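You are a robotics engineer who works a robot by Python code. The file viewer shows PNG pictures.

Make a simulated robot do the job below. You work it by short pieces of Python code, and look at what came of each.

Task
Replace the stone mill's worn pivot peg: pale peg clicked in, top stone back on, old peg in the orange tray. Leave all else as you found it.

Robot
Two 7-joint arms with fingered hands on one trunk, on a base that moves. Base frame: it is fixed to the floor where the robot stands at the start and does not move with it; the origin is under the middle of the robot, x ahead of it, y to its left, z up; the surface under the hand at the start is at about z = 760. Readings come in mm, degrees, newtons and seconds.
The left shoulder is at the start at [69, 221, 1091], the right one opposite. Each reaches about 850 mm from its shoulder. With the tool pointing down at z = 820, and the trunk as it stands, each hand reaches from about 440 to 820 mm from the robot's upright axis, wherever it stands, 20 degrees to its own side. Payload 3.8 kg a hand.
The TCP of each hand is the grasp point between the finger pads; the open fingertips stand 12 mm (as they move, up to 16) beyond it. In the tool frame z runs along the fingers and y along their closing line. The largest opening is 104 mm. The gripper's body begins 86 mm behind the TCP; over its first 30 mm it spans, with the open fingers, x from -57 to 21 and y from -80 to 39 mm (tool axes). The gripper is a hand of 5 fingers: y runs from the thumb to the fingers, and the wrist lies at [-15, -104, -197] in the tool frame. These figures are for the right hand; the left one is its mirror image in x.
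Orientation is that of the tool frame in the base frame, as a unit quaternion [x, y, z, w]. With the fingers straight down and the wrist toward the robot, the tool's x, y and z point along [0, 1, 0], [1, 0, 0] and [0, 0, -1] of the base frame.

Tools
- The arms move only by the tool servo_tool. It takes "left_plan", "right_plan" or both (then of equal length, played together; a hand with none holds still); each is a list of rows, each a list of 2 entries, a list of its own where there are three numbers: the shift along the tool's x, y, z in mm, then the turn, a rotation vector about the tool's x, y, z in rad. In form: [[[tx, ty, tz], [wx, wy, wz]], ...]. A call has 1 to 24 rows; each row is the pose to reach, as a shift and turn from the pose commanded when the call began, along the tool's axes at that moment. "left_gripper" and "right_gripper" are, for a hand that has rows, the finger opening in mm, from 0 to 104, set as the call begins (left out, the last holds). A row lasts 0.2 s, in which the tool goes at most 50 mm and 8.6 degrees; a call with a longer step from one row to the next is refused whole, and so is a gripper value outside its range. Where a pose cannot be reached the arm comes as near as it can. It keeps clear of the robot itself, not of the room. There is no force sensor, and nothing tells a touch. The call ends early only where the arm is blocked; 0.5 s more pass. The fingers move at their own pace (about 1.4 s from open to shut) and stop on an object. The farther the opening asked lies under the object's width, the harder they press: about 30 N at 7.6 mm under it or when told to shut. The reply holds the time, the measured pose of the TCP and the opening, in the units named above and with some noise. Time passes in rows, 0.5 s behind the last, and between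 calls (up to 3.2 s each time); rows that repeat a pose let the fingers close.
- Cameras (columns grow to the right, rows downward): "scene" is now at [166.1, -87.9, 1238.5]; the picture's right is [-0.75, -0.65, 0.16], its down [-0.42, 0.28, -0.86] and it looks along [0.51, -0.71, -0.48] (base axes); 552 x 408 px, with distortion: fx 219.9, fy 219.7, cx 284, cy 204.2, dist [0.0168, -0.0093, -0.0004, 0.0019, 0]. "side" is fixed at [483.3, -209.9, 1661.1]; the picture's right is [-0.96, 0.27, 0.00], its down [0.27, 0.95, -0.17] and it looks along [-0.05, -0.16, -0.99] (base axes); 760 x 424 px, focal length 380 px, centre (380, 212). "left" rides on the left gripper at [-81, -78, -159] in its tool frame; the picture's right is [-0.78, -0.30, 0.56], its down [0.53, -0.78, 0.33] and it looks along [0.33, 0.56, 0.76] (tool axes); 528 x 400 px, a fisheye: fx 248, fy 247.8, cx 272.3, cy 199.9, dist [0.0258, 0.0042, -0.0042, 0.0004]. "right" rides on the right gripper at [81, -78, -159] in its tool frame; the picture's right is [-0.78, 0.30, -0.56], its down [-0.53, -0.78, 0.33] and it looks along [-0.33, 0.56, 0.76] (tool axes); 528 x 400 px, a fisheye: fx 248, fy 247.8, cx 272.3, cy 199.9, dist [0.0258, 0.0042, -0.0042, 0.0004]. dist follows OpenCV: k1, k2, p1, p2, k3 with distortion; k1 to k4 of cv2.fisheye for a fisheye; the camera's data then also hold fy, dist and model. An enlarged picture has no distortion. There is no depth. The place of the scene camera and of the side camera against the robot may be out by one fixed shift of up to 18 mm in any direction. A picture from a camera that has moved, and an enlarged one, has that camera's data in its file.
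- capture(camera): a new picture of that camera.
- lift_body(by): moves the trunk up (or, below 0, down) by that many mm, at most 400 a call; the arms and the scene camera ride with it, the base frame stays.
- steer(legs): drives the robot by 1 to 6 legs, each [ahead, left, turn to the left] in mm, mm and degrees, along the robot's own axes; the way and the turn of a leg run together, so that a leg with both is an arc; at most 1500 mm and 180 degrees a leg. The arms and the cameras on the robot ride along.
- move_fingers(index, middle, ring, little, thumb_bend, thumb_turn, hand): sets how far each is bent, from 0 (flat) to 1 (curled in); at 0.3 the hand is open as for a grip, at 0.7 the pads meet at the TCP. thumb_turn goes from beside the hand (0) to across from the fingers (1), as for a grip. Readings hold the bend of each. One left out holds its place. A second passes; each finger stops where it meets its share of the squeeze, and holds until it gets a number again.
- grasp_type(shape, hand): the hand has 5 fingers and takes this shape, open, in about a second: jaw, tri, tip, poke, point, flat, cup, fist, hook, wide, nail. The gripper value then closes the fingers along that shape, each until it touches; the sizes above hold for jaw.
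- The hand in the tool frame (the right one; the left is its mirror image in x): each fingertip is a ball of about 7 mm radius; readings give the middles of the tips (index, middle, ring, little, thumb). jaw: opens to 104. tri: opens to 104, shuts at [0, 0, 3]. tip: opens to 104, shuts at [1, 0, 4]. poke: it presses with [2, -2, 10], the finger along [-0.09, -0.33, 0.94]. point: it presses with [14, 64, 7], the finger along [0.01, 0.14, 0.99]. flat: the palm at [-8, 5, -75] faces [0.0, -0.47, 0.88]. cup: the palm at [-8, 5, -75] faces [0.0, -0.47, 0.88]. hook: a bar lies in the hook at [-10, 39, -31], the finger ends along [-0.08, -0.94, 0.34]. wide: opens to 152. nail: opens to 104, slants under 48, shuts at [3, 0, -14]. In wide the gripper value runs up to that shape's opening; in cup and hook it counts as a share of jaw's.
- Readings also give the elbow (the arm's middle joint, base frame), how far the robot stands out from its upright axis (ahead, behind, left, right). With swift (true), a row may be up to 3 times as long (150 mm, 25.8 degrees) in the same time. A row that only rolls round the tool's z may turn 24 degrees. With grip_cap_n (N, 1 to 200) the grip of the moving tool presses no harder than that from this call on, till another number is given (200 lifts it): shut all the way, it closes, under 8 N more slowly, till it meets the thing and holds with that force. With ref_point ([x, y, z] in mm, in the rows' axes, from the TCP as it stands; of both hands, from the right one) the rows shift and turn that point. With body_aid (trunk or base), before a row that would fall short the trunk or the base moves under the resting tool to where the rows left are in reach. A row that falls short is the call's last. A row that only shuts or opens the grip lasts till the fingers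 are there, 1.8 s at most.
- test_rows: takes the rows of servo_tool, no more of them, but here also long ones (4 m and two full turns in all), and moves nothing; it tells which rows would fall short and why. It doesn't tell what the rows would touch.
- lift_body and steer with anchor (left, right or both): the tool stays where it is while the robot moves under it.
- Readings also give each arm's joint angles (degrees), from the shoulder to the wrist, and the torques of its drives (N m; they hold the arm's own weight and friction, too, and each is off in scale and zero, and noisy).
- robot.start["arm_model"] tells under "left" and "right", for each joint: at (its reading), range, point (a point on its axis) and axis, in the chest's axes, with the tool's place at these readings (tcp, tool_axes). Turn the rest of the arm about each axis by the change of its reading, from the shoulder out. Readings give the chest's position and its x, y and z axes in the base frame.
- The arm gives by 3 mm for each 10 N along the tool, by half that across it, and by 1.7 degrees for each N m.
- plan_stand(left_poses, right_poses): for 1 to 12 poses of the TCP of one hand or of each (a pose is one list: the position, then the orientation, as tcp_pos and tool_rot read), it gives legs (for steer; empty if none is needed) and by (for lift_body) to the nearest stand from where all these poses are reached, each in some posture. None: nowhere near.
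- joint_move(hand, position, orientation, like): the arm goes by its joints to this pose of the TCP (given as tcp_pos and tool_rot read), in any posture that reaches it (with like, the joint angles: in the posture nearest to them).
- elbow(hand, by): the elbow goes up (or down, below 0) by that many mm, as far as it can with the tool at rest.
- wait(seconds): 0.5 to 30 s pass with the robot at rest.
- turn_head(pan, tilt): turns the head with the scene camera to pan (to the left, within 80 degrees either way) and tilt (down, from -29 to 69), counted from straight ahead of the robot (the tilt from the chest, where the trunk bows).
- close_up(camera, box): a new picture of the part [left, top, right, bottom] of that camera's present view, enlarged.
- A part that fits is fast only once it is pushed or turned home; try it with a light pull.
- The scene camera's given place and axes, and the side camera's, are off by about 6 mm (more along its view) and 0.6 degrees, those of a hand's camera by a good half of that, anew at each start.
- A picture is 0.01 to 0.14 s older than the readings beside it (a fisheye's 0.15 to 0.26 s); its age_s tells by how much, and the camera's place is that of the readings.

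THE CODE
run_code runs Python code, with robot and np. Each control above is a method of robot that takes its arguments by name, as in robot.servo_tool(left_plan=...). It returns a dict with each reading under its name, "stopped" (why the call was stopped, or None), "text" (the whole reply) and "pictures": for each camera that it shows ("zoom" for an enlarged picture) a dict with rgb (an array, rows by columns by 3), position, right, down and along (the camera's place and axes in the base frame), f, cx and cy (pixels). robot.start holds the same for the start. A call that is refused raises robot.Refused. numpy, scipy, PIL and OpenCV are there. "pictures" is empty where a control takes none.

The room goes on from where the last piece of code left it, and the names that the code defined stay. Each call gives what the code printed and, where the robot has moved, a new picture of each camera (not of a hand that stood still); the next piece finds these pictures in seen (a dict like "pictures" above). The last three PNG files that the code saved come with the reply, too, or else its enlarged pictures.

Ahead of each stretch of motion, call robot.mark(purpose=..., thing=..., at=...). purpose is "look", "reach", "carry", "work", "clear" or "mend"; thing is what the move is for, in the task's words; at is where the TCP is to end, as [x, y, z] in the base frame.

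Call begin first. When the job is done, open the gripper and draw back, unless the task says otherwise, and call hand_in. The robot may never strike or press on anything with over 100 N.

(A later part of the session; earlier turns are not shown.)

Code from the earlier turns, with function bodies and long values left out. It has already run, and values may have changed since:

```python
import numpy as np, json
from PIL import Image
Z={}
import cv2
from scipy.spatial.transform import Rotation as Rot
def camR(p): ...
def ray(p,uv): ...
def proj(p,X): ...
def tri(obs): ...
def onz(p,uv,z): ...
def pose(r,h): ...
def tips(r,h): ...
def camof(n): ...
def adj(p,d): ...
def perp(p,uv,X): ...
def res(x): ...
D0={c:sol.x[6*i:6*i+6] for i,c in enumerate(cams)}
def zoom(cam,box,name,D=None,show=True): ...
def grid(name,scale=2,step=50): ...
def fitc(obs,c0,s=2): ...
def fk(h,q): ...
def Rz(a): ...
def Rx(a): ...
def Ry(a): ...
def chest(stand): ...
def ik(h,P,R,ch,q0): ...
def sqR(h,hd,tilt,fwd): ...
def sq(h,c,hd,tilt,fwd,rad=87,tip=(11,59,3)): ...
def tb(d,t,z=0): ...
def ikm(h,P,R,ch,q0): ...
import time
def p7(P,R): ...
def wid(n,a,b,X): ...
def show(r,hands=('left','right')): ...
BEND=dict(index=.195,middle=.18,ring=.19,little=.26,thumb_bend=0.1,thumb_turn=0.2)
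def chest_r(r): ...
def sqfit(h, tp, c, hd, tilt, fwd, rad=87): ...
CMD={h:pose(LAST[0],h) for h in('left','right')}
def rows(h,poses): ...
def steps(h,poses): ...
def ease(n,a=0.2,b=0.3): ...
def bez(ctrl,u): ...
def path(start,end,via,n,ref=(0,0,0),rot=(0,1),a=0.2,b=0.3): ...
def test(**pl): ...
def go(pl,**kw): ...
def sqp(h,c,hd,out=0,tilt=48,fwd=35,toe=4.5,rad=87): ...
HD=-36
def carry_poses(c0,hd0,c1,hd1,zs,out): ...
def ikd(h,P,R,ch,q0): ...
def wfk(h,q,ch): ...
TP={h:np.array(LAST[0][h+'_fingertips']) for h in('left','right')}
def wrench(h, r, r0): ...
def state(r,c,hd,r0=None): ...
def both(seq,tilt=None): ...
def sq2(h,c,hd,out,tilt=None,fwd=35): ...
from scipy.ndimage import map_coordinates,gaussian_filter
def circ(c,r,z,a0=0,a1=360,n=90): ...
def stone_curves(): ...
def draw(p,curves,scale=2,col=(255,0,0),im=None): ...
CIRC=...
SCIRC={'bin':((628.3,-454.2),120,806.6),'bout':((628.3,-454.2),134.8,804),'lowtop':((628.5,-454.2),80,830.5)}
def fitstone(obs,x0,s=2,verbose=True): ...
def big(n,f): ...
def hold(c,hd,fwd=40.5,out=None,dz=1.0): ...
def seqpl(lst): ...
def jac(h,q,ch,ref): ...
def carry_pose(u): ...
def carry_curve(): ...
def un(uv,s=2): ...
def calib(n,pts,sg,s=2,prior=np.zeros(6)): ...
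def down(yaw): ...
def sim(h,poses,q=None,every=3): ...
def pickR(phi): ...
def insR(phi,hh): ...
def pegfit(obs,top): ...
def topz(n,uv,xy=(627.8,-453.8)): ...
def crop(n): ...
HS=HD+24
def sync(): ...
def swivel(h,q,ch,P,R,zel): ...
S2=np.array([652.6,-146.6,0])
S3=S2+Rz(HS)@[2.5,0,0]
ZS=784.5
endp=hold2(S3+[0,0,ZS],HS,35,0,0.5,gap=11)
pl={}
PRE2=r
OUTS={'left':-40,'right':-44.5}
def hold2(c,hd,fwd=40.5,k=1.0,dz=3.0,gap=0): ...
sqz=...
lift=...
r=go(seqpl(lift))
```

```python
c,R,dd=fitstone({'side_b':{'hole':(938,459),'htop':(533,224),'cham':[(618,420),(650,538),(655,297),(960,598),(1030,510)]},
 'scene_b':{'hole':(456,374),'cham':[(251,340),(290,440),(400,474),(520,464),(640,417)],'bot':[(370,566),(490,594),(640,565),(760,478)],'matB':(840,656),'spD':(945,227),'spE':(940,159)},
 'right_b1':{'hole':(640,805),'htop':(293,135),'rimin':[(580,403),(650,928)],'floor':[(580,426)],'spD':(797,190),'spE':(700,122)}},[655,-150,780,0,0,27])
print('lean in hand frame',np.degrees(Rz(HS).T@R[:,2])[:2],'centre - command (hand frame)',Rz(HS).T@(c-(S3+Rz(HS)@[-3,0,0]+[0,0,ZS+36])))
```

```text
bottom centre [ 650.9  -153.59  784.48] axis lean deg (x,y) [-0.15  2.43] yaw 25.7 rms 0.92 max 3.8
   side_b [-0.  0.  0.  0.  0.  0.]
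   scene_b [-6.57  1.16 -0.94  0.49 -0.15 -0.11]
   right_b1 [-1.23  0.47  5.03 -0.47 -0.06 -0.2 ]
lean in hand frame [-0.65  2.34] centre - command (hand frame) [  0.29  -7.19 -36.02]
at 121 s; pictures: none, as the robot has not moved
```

```python
CS=S3+Rz(HS)@[-3,0,0]; HE=HD-1.5; PEG=np.array([628.1,-453.9,0])
CE=PEG-Rz(HE)@[1.5,-2.5,0]; Z0=ZS+36; ZE=911
cc=np.array([[0,Z0],[0,Z0+70],[0.12,Z0+125],[0.65,ZE+28],[0.98,ZE+22],[1.0,ZE]])
us=np.linspace(0,1,400); pts=np.array([bez(cc,u) for u in us]); L=np.r_[0,np.cumsum(np.hypot(np.diff(pts[:,0])*310,np.diff(pts[:,1])))]
lst=[]
for s in ease(22,.22,.3):
    u=np.interp(s*L[-1],L,pts[:,0]); z=np.interp(s*L[-1],L,pts[:,1])
    gap=np.interp(s,[0,.25,.6,1],[0,1.6,0.8,-0.6]); dz=np.interp(s,[0,.3,1],[2.5,0,-2.5])
    lst.append(hold2(CS+(CE-CS)*u+[0,0,z],HS+(HE-HS)*u,37-0.4*u,1,dz,gap)); print(round(u,2),round(z-37),end=' | ')
pl=seqpl(lst); t=test(**pl)
STATE=dict(c=CE+[0,0,ZE],hd=HE,fwd=36.6,dz=-2.5,gap=-0.6)
if 'every row is in reach' in t['text']:
    robot.mark(purpose='carry',thing='top stone',at=[float(x) for x in pl['right'][-1][0]])
    r=go(pl); state(r,PEG,HE)
    zoom('side',[215,85,345,235],'side_b',show=False);zoom('scene',[245,135,360,230],'scene_b',show=False);zoom('right',[160,80,360,340],'right_b1',show=False)
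    big('side_b','a.png');big('scene_b','b.png');big('right_b1','c.png')
```

```text
0.0 786 | 0.0 793 | 0.01 805 | 0.02 821 | 0.05 839 | 0.1 856 | 0.16 868 | 0.23 877 | 0.3 884 | 0.37 889 | 0.45 892 | 0.52 894 | 0.59 895 | 0.67 895 | 0.74 894 | 0.81 893 | 0.88 890 | 0.92 887 | 0.96 883 | 0.99 879 | 1.0 876 | 1.0 874 | left max step (np.float64(22.6), np.float64(1.9))
right max step (np.float64(22.4), np.float64(1.9))
every row is in reach
left fingertips at the last pose, as now bent (base frame): [[680.0, -428.0, 925.0], [674.0, -420.0, 906.0], [658.0, -409.0, 901.0], [633.0, -394.0, 909.0], [656.0, -447.0, 1094.0]]
right fingertips at the last pose, as now bent (base frame): [[622.0, -507.0, 918.0], [613.0, -502.0, 901.0], [596.0, -491.0, 893.0], [575.0, -472.0, 901.0], [634.0, -475.0, 1088.0]]
t 126.0 stopped None
left [639.0, -430.1, 955.6] [0.362, 0.788, -0.475, 0.149] gap 157.0 q [83.6, 5.3, -47.6, 57.7, 46.0, -72.9, 116.3] 
   tq [27.34, -30.39, 5.67, 19.97, 8.01, 7.73, 0.02] bend [0.16, 0.12, 0.13, 0.2, 0.07, 0.2] 
   tips [[-6.1, 77.7, -5.9], [13.2, 88.9, -5.7], [33.0, 83.6, -10.5], [49.0, 62.6, -23.5], [-99.5, -55.9, -62.2]]
right [617.3, -465.0, 949.4] [0.843, -0.189, 0.41, -0.29] gap 157.7 q [84.7, 28.8, -60.9, 79.3, 48.0, -75.0, 146.5] 
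   tq [28.22, -26.45, 13.31, 19.32, 4.09, 9.87, -0.3] bend [0.12, 0.13, 0.11, 0.15, 0.03, 0.21] 
   tips [[9.2, 80.3, -10.4], [-9.1, 87.7, -7.5], [-29.0, 85.7, -13.1], [-47.8, 67.5, -26.2], [98.6, -57.5, -62.3]]
    left off cmd [ 20.54  18.06 -13.83] rot [ 3.88 -0.95  2.52]
    right off cmd [ -8.34 -26.38 -15.35] rot [-1.68  2.93 -2.14]
left tips f [ 26.89  15.69  -4.53 -31.37] r [86.08 88.84 86.02 86.31] z [912.31 893.86 888.22 898.97]
   give (hand frame) [  5.3   26.83 -13.83] [3.66 1.61 2.52]
right tips f [ 33.12  22.53   3.21 -24.91] r [83.22 80.7  78.84 79.26] z [908.12 891.26 883.73 891.  ]
   give (hand frame) [  9.44 -26.   -15.35] [-3.12  1.3  -2.14]
at 126 s; pictures: scene, right, left, side, a.png, b.png, c.png
```

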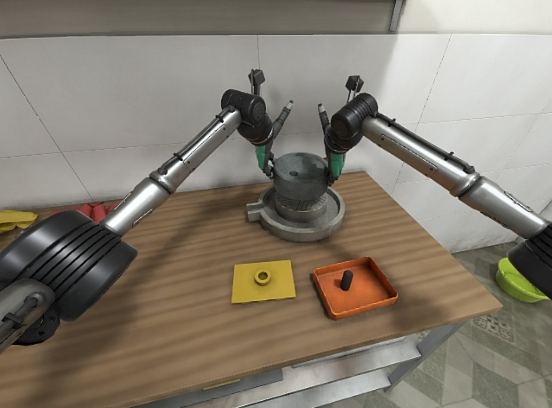

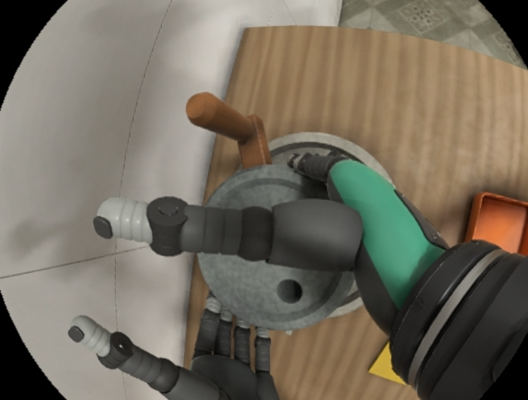

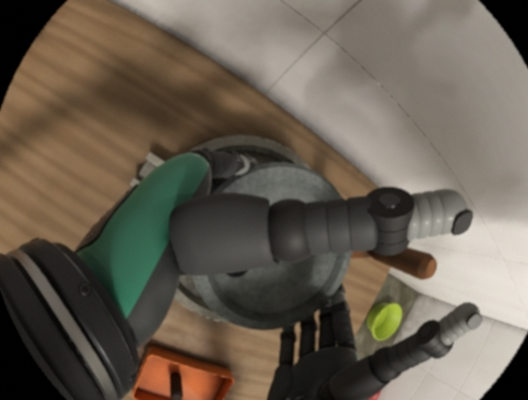

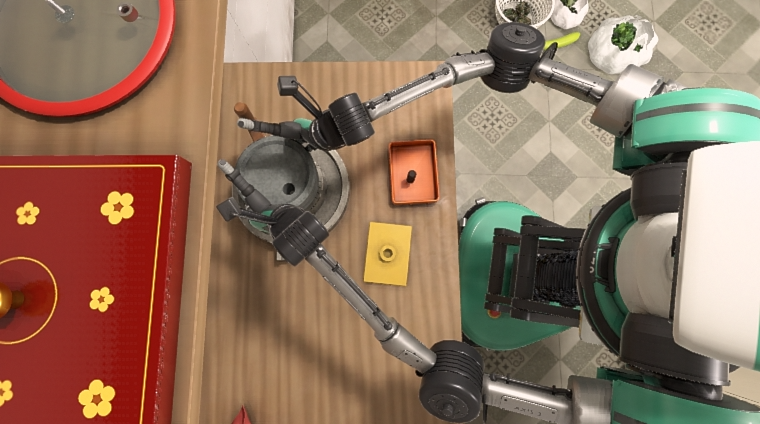

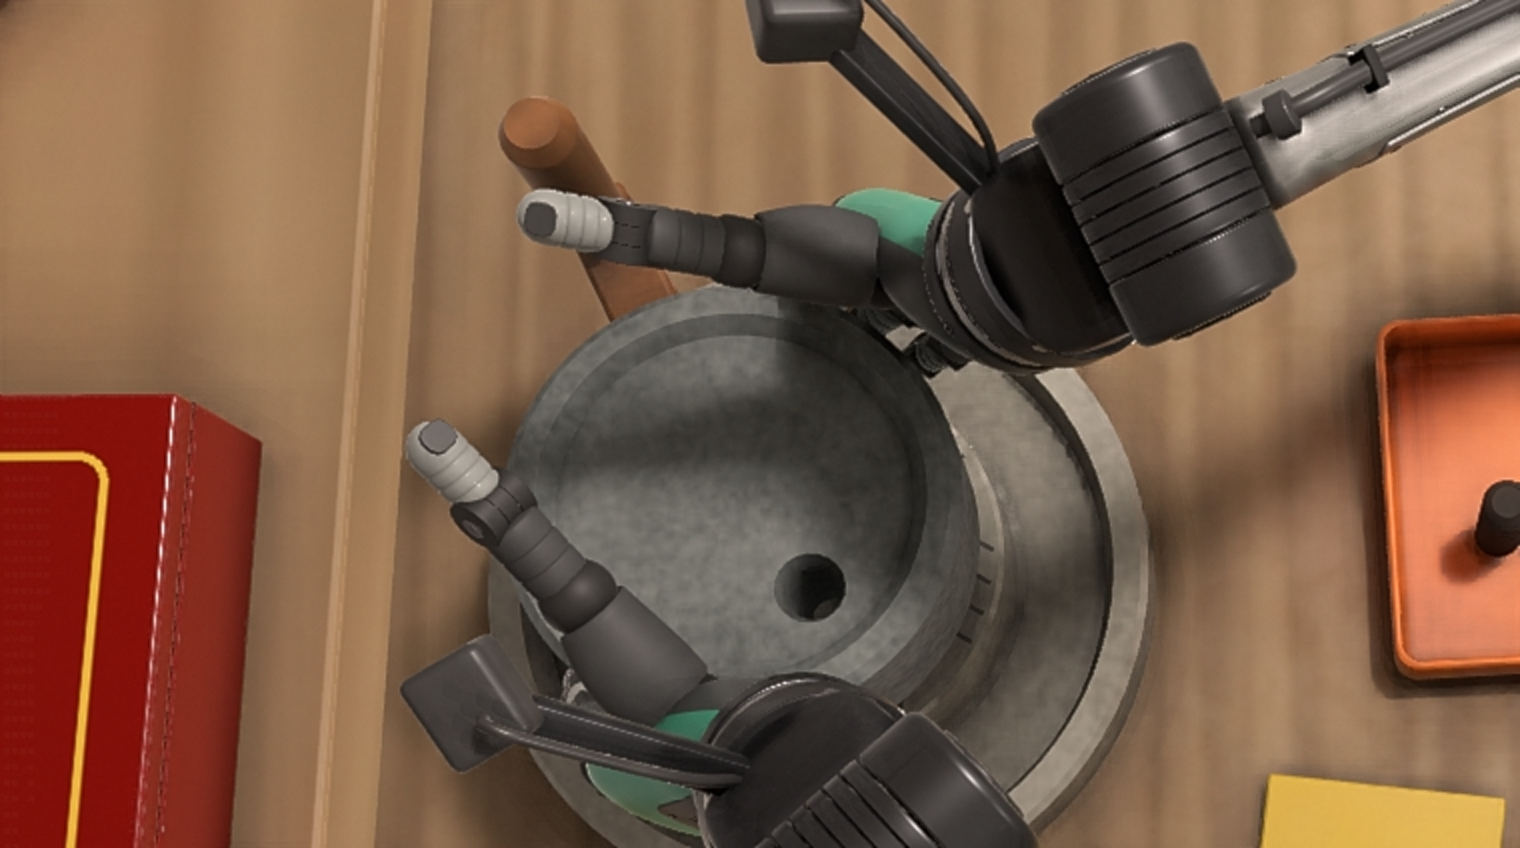

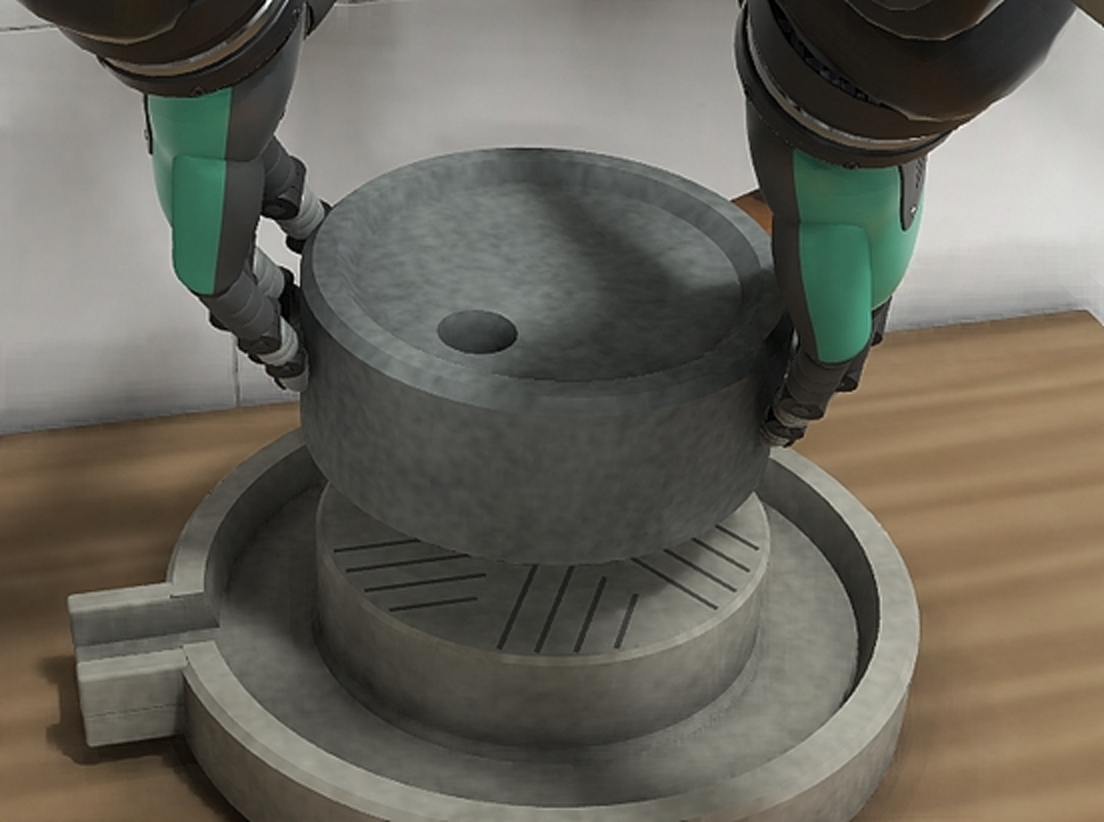

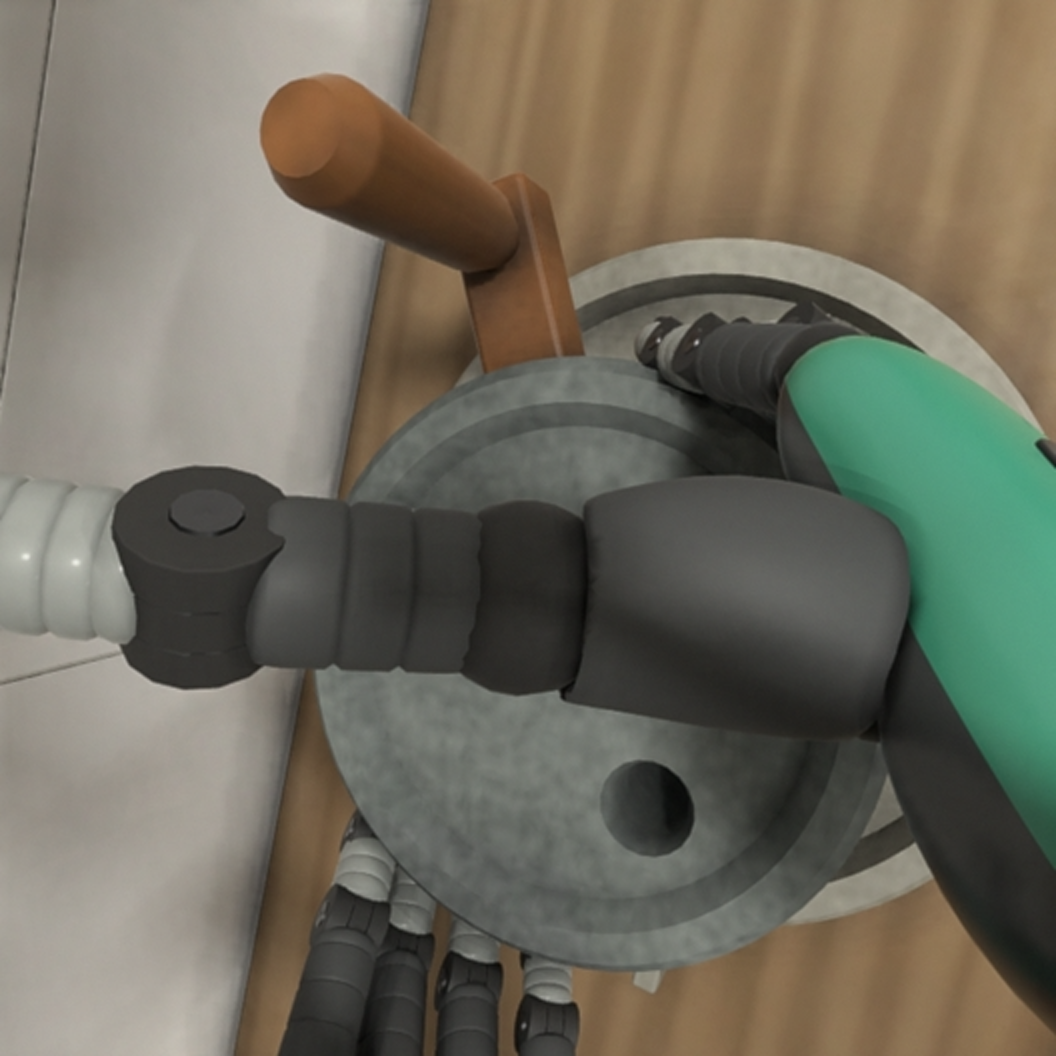

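```python
c,R,dd=fitstone({'side_b':{'hole':(810,587),'htop':(531,123),'rimin':[(745,314),(927,495),(860,640)],'floor':[(745,334),(912,500)],'bot':[(979,560)],'g3':(970,641)},
 'scene_b':{'hole':(478,331),'cham':[(301,275),(350,352),(440,399),(560,413),(680,398),(760,350)],'bot':[(330,485),(440,548),(560,566),(670,549),(740,505)],
   'g4':(334,551),'g3':(501,649),'g2':(715,610),'spA':(204,594),'spB':(214,642),'spC':(219,627),'bin':[(880,620),(560,807)]},
 'right_b1':{'hole':(647,808),'htop':(300,128),'rimin':[(570,402),(650,933)],'floor':[(570,425),(640,903)],'bin':[(715,274),(880,858)],'bout':[(715,238),(850,915)]}},[628,-454,872,0,0,0])
print('lean in hand frame',np.degrees(Rz(HE).T@R[:,2])[:2],'centre - peg',c-PEG,Rz(HE).T@(c-PEG))
def overlay(c,R,dd,names):
    for n,f in zip(names,('a.png','b.png','c.png')):
        p=adj(adj(Z[n],D0['side']) if camof(n)=='side' else Z[n],dd[n])
        Image.fromarray(draw(p,[cv@R.T+c for cv in stone_curves()])).save(f)
overlay(c,R,dd,['side_b','scene_b'])
```

```text
bottom centre [ 630.17 -451.54  872.84] axis lean deg (x,y) [-1.64  0.3 ] yaw 1.3 rms 1.32 max 8.2
   side_b [-0.02  0.04 -0.01  0.01  0.    0.  ]
   scene_b [-11.1    4.29  -0.88   0.01  -0.45  -0.05]
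   right_b1 [-0.94 -1.    4.65  0.23  0.46 -0.11]
lean in hand frame [-1.49 -0.76] centre - peg [  2.07   2.36 872.84] [  0.21   3.13 872.84]
at 126 s; pictures: a.png, b.png
```

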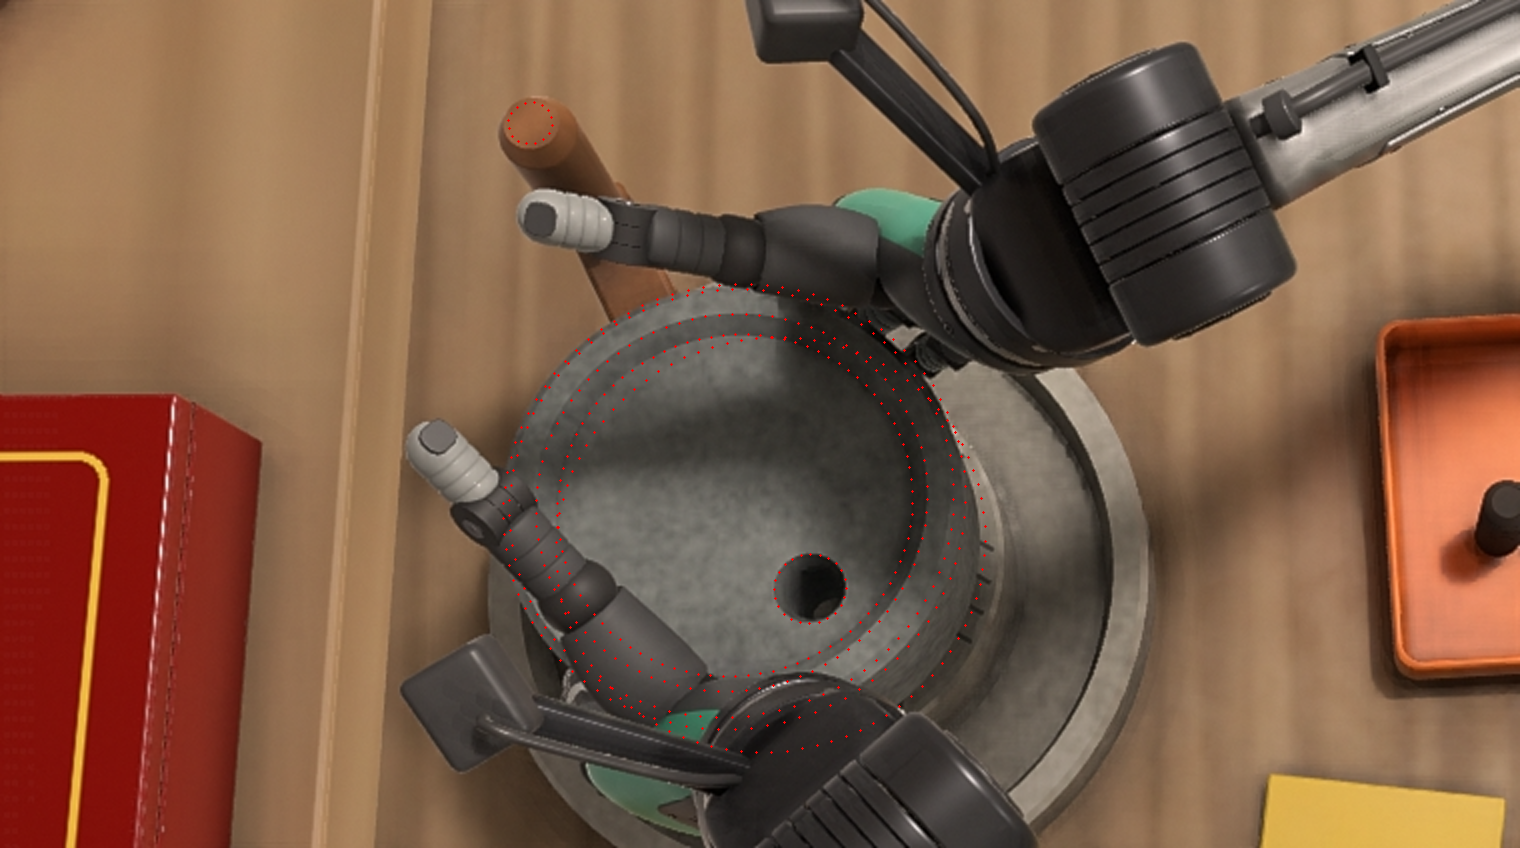

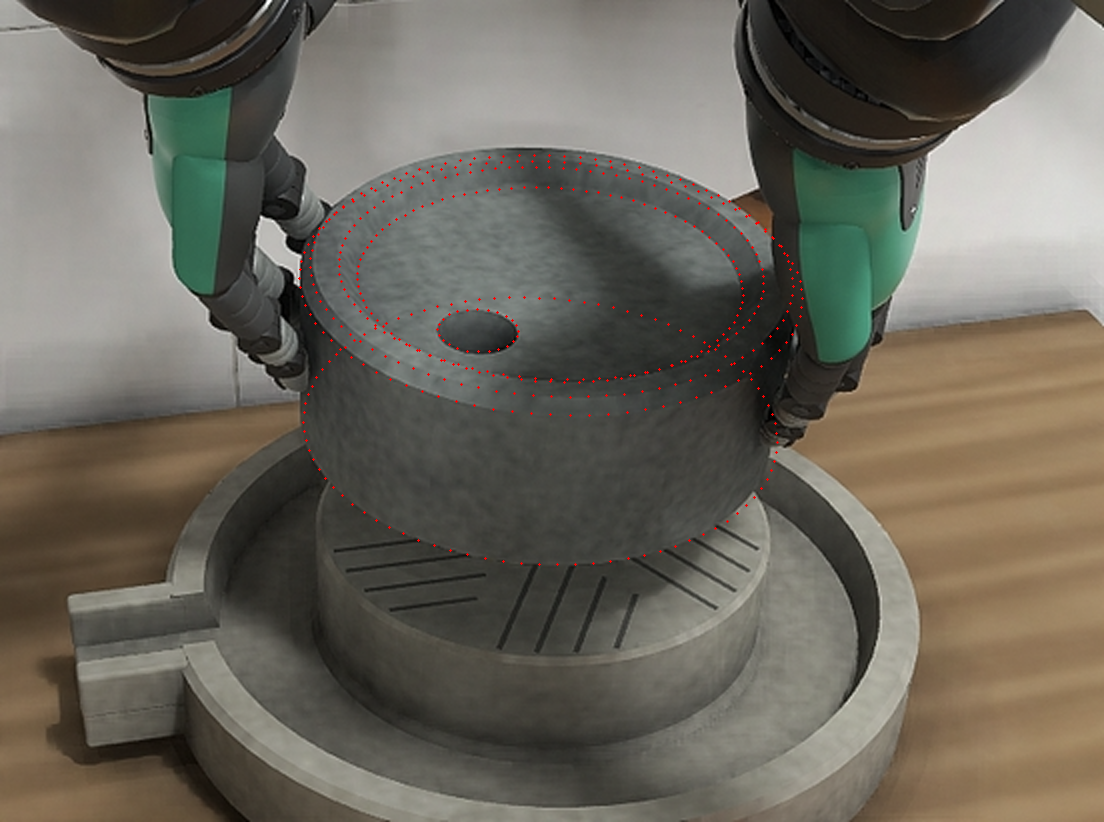

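```python
def edges(p,pts,rng=5,minc=1.2):
    # for model points (closed curve order), find the strongest edge along the normal; returns (index, uv, strength)
    g=[gaussian_filter(p['rgb'][...,k].astype(float),0.8) for k in range(3)]
    q=proj(p,pts); t=np.roll(q,-1,0)-np.roll(q,1,0); t/=np.linalg.norm(t,axis=1)[:,None]; n=np.c_[t[:,1],-t[:,0]]
    ss=np.arange(-rng,rng+.01,.25); out=[]
    H,Wd=p['rgb'].shape[:2]
    for i in range(len(q)):
        if not(8<q[i,0]<Wd-8 and 8<q[i,1]<H-8): out.append(None); continue
        xy=q[i]+ss[:,None,None]*n[i]+np.arange(-4,5)[None,:,None]*t[i]
        prof=np.array([map_coordinates(gk,[xy[...,1],xy[...,0]],order=1).mean(1) for gk in g])
        d=np.linalg.norm(np.gradient(prof,.25,axis=1),axis=0)/1.73; j=d.argmax()
        out.append((q[i]+ss[j]*n[i],d[j]) if 0<j<len(ss)-1 and d[j]>minc else None)
    return out
CIRC['top']=((0,0),76.5,59)
def arcs_obs(n,c,R,d,arcs,rng=4):
    p=adj(adj(Z[n],D0['side']) if camof(n)=='side' else Z[n],d); o={}
    for k,rs in arcs.items():
        pts=circ(*CIRC[k],n=90)@R.T+c if k in CIRC else circ(*SCIRC[k],n=90)
        E=edges(p,pts,rng); ang=np.arange(90)*4
        o[k]=[tuple(e[0]*2+.5) for a,e in zip(ang,E) if e is not None and any((a-a0)%360<=(a1-a0) for a0,a1 in rs)]
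    return o
# which angles are visible: draw labels
im=cv2.resize(Z['side_b']['rgb'],None,fx=2,fy=2,interpolation=cv2.INTER_CUBIC).copy()
ARC={'side_b':{'rimin':[(130,330)],'floor':[(140,320)],'bot':[(120,185)],'cham':[(-70,-15)],'hole':[(0,360)]},
     'scene_b':{'cham':[(60,200)],'bot':[(70,215)],'top':[(-75,10)],'hole':[(0,360)],'lowtop':[(75,210)],'bin':[(110,260)]},
     'right_b1':{'rimin':[(-105,-45),(60,150)],'floor':[(-100,-50)],'hole':[(0,360)],'bin':[(-150,-85)],'bout':[(-170,-85)]}}
MAN={'side_b':{'htop':(531,123)},'scene_b':{'g4':(334,551),'g3':(501,649),'g2':(715,610),'spA':(204,594),'spB':(214,642),'spC':(219,627)},'right_b1':{'htop':(300,128)}}
def densefit(c,R,dd,ARC,MAN,rngs=(6,3)):
    for rg in rngs:
        obs={n:{**arcs_obs(n,c,R,dd[n],ARC[n],rg),**MAN.get(n,{})} for n in ARC}
        c,R,dd=fitstone(obs,np.r_[c,np.degrees(Rot.from_matrix(R).as_rotvec())],verbose=False)
    return c,R,dd,obs
t0=time.time(); c,R,dd,obs=densefit(c,R,dd,ARC,MAN); print(time.time()-t0,dd)
print('lean in hand frame',np.degrees(Rz(HE).T@R[:,2])[:2],'centre - peg',Rz(HE).T@(c-PEG))
def overlay2(c,R,dd,obs):
    for n,f in zip(obs,('a.png','b.png','c.png')):
        p=adj(adj(Z[n],D0['side']) if camof(n)=='side' else Z[n],dd[n]); im=draw(p,[cv@R.T+c for cv in stone_curves()])
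        for k,v in obs[n].items():
            if isinstance(v,list):
                for u in v: cv2.circle(im,(int(round(u[0])),int(round(u[1]))),3,(0,255,0),1)
        Image.fromarray(im).save(f)
overlay2(c,R,dd,obs)
```

```text
bottom centre [ 632.94 -451.65  871.94] axis lean deg (x,y) [-3.27  0.08] yaw 2.1 rms 1.62 max 9.7
bottom centre [ 632.83 -451.7   872.6 ] axis lean deg (x,y) [-3.39 -0.05] yaw 2.2 rms 0.89 max 3.9
72.27877640724182 {'side_b': array([ 0.02,  0.01,  0.03, -0.  , -0.  ,  0.  ]), 'scene_b': array([-11.17,   2.08,   1.77,   0.41,  -0.36,  -0.06]), 'right_b1': array([-1.  , -2.03,  3.92,  0.35,  0.34,  0.06])}
lean in hand frame [-2.66 -2.1 ] centre - peg [  2.41   4.62 872.6 ]
at 126 s; pictures: a.png, b.png, c.png
```

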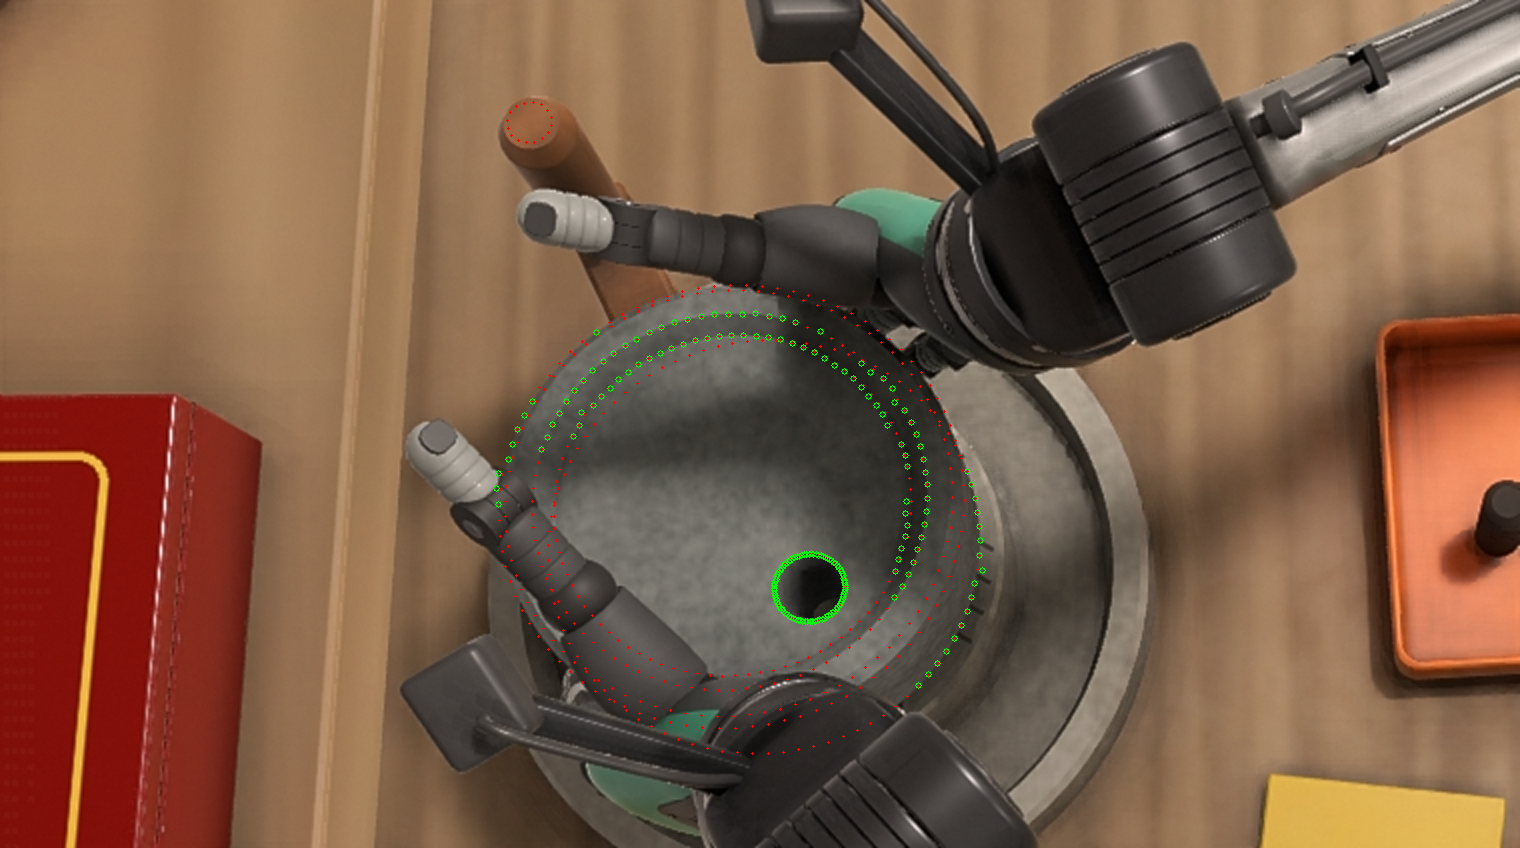

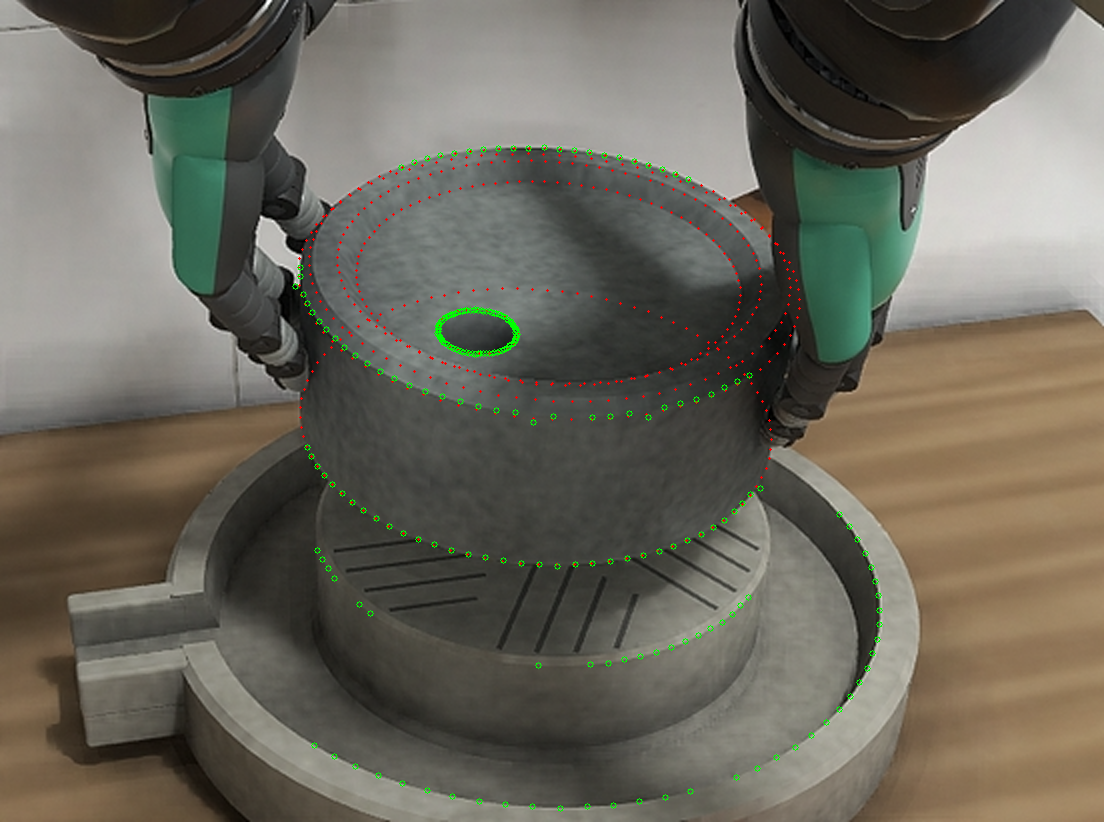

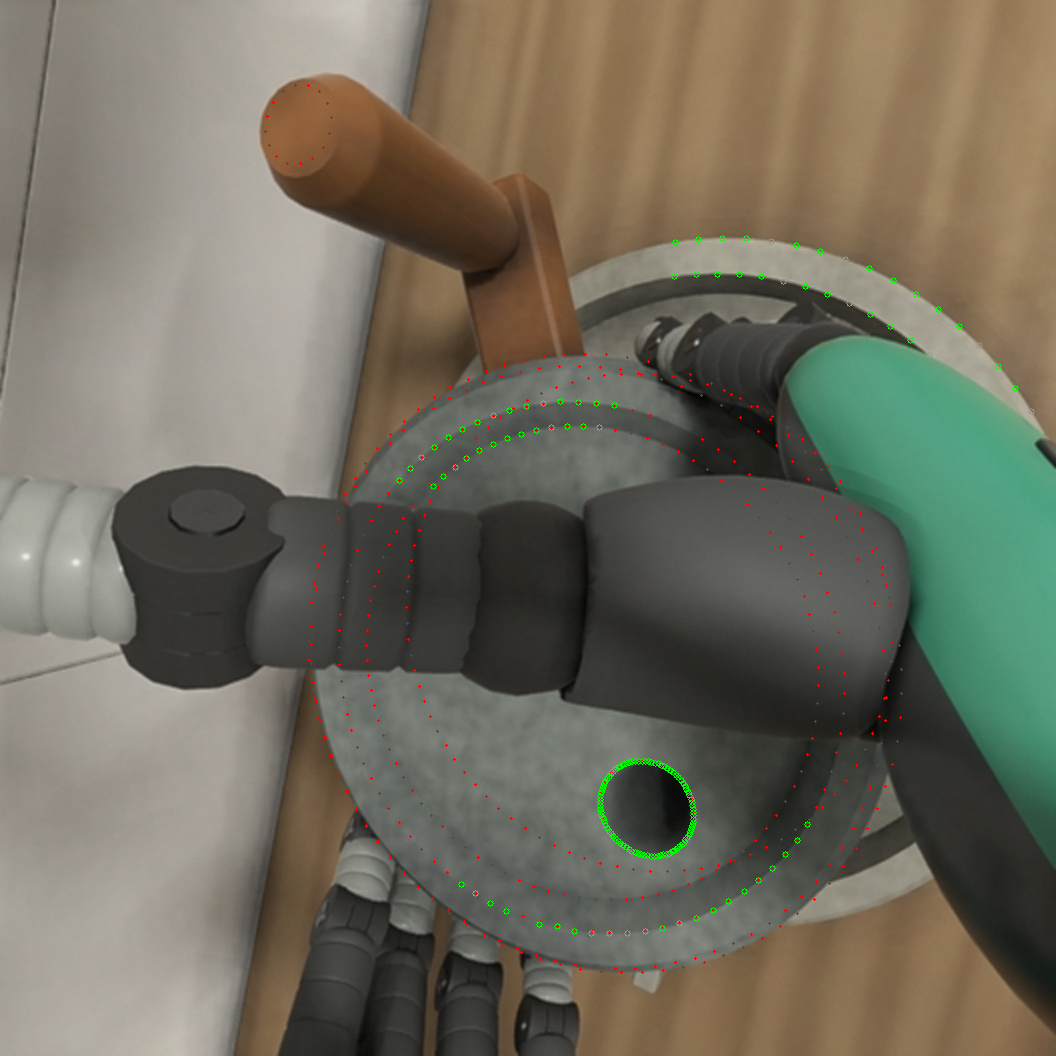

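```python
print(ARC); print(MAN); print(c,R,dd)
c0=STATE['c'].copy()
c1=c0+Rz(HE)@np.array([-1.3,-3.7,0]); c1[2]=901.5
s=ease(6,0.3,0.4)
lst=[]
for t in s:
    tt=min(1,t*1.15)
    cc=c0+(c1-c0)*np.array([tt,tt,t])
    lst.append(hold2(cc,HE,36.6+(34.0-36.6)*tt,1,-2.5+2.9*tt,-0.6))
pl=seqpl(lst); test(**pl); print(c1)
```

```text
{'side_b': {'rimin': [(130, 330)], 'floor': [(140, 320)], 'bot': [(120, 185)], 'cham': [(-70, -15)], 'hole': [(0, 360)]}, 'scene_b': {'cham': [(60, 200)], 'bot': [(70, 215)], 'top': [(-75, 10)], 'hole': [(0, 360)], 'lowtop': [(75, 210)], 'bin': [(110, 260)]}, 'right_b1': {'rimin': [(-105, -45), (60, 150)], 'floor': [(-100, -50)], 'hole': [(0, 360)], 'bin': [(-150, -85)], 'bout': [(-170, -85)]}}
{'side_b': {'htop': (531, 123)}, 'scene_b': {'g4': (334, 551), 'g3': (501, 649), 'g2': (715, 610), 'spA': (204, 594), 'spB': (214, 642), 'spC': (219, 627)}, 'right_b1': {'htop': (300, 128)}}
[ 632.83 -451.7   872.6 ] [[ 1.   -0.04 -0.06]
 [ 0.04  1.   -0.  ]
 [ 0.06 -0.    1.  ]] {'side_b': array([ 0.02,  0.01,  0.03, -0.  , -0.  ,  0.  ]), 'scene_b': array([-11.17,   2.08,   1.77,   0.41,  -0.36,  -0.06]), 'right_b1': array([-1.  , -2.03,  3.92,  0.35,  0.34,  0.06])}
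left max step (np.float64(3.3), np.float64(0.8))
right max step (np.float64(1.8), np.float64(0.8))
every row is in reach
left fingertips at the last pose, as now bent (base frame): [[676.0, -431.0, 911.0], [671.0, -421.0, 892.0], [653.0, -409.0, 887.0], [630.0, -396.0, 897.0], [660.0, -453.0, 1080.0]]
right fingertips at the last pose, as now bent (base frame): [[618.0, -510.0, 911.0], [609.0, -503.0, 894.0], [593.0, -492.0, 888.0], [571.0, -474.0, 896.0], [637.0, -483.0, 1080.0]]
[ 625.15 -453.15  901.5 ]
at 126 s; pictures: scene, side
```

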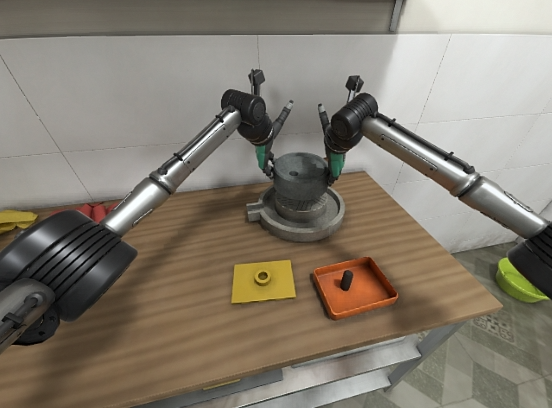

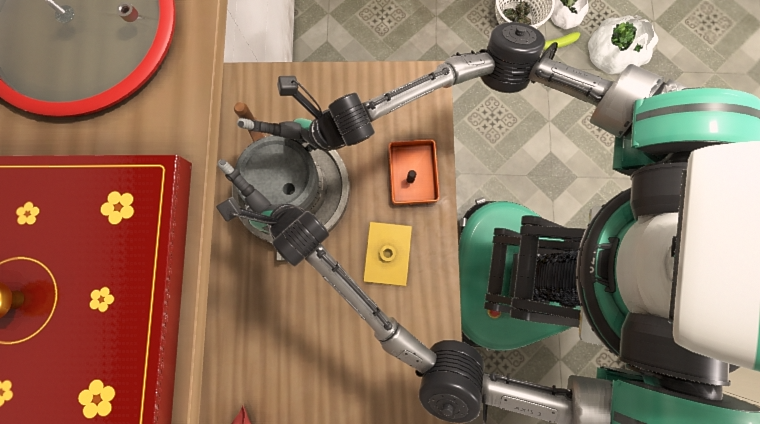

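```python
a=hold2(c0,HE,36.6,1,-2.5,-0.6); b=lst[-1]
for h in a:
    rv=Rz(HE).T@np.degrees(Rot.from_matrix(b[h][1]@a[h][1].T).as_rotvec()); print(h,rv)
rv=Rz(HE).T@np.degrees(Rot.from_matrix(b['left'][1]@a['left'][1].T).as_rotvec())
print('axis in hand frame now',np.degrees(Rz(HE).T@R[:,2]))
assert rv[1]>2
robot.mark(purpose='carry',thing='top stone',at=[float(x) for x in b['right'][0]])
r=go(pl); state(r,PEG,HE)
STATE=dict(c=c1,hd=HE,fwd=34.0,dz=0.4,gap=-0.6)
zoom('side',[215,85,345,235],'side_b',show=False); zoom('scene',[245,135,360,230],'scene_b',show=False); zoom('right',[160,80,360,340],'right_b1',show=False)
big('side_b','a.png'); big('scene_b','b.png'); big('right_b1','c.png')
```

```text
left [-0.27  2.59 -0.  ]
right [ 0.27  2.59 -0.  ]
axis in hand frame now [-2.66 -2.1  57.2 ]
t 127.4 stopped None
left [636.8, -432.0, 943.8] [0.355, 0.795, -0.474, 0.13] gap 157.0 q [83.8, 3.8, -47.4, 54.7, 46.8, -73.4, 115.6] 
   tq [27.37, -30.82, 5.59, 20.3, 8.31, 7.41, 0.0] bend [0.16, 0.12, 0.13, 0.2, 0.07, 0.2] 
   tips [[-5.6, 77.0, -7.1], [13.0, 88.0, -5.1], [33.0, 83.6, -10.5], [49.0, 62.6, -23.5], [-99.5, -55.9, -62.2]]
right [617.0, -467.9, 942.7] [0.846, -0.202, 0.394, -0.297] gap 157.3 q [84.6, 28.5, -60.4, 77.8, 49.7, -76.2, 145.6] 
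   tq [28.48, -26.17, 13.4, 19.43, 4.46, 9.71, -0.19] bend [0.13, 0.13, 0.11, 0.15, 0.03, 0.21] 
   tips [[9.3, 81.7, -9.0], [-9.4, 88.8, -7.3], [-29.2, 86.3, -13.6], [-47.8, 67.5, -26.2], [98.6, -57.5, -62.3]]
    left off cmd [ 19.47  19.68 -13.97] rot [ 3.75 -1.04  2.25]
    right off cmd [ -7.25 -25.4  -16.19] rot [-2.    3.08 -2.32]
left tips f [ 23.36  12.66  -7.87 -34.24] r [82.33 84.04 82.93 84.45] z [899.57 881.15 875.98 887.9 ]
   give (hand frame) [  3.47  27.46 -13.97] [3.61 1.46 2.25]
right tips f [ 33.64  21.38   1.36 -26.25] r [85.76 83.41 82.02 81.88] z [898.34 882.55 876.61 885.35]
   give (hand frame) [  9.71 -24.56 -16.19] [-3.47  1.23 -2.32]
at 127 s; pictures: scene, right, left, side, a.png, b.png, c.png
```

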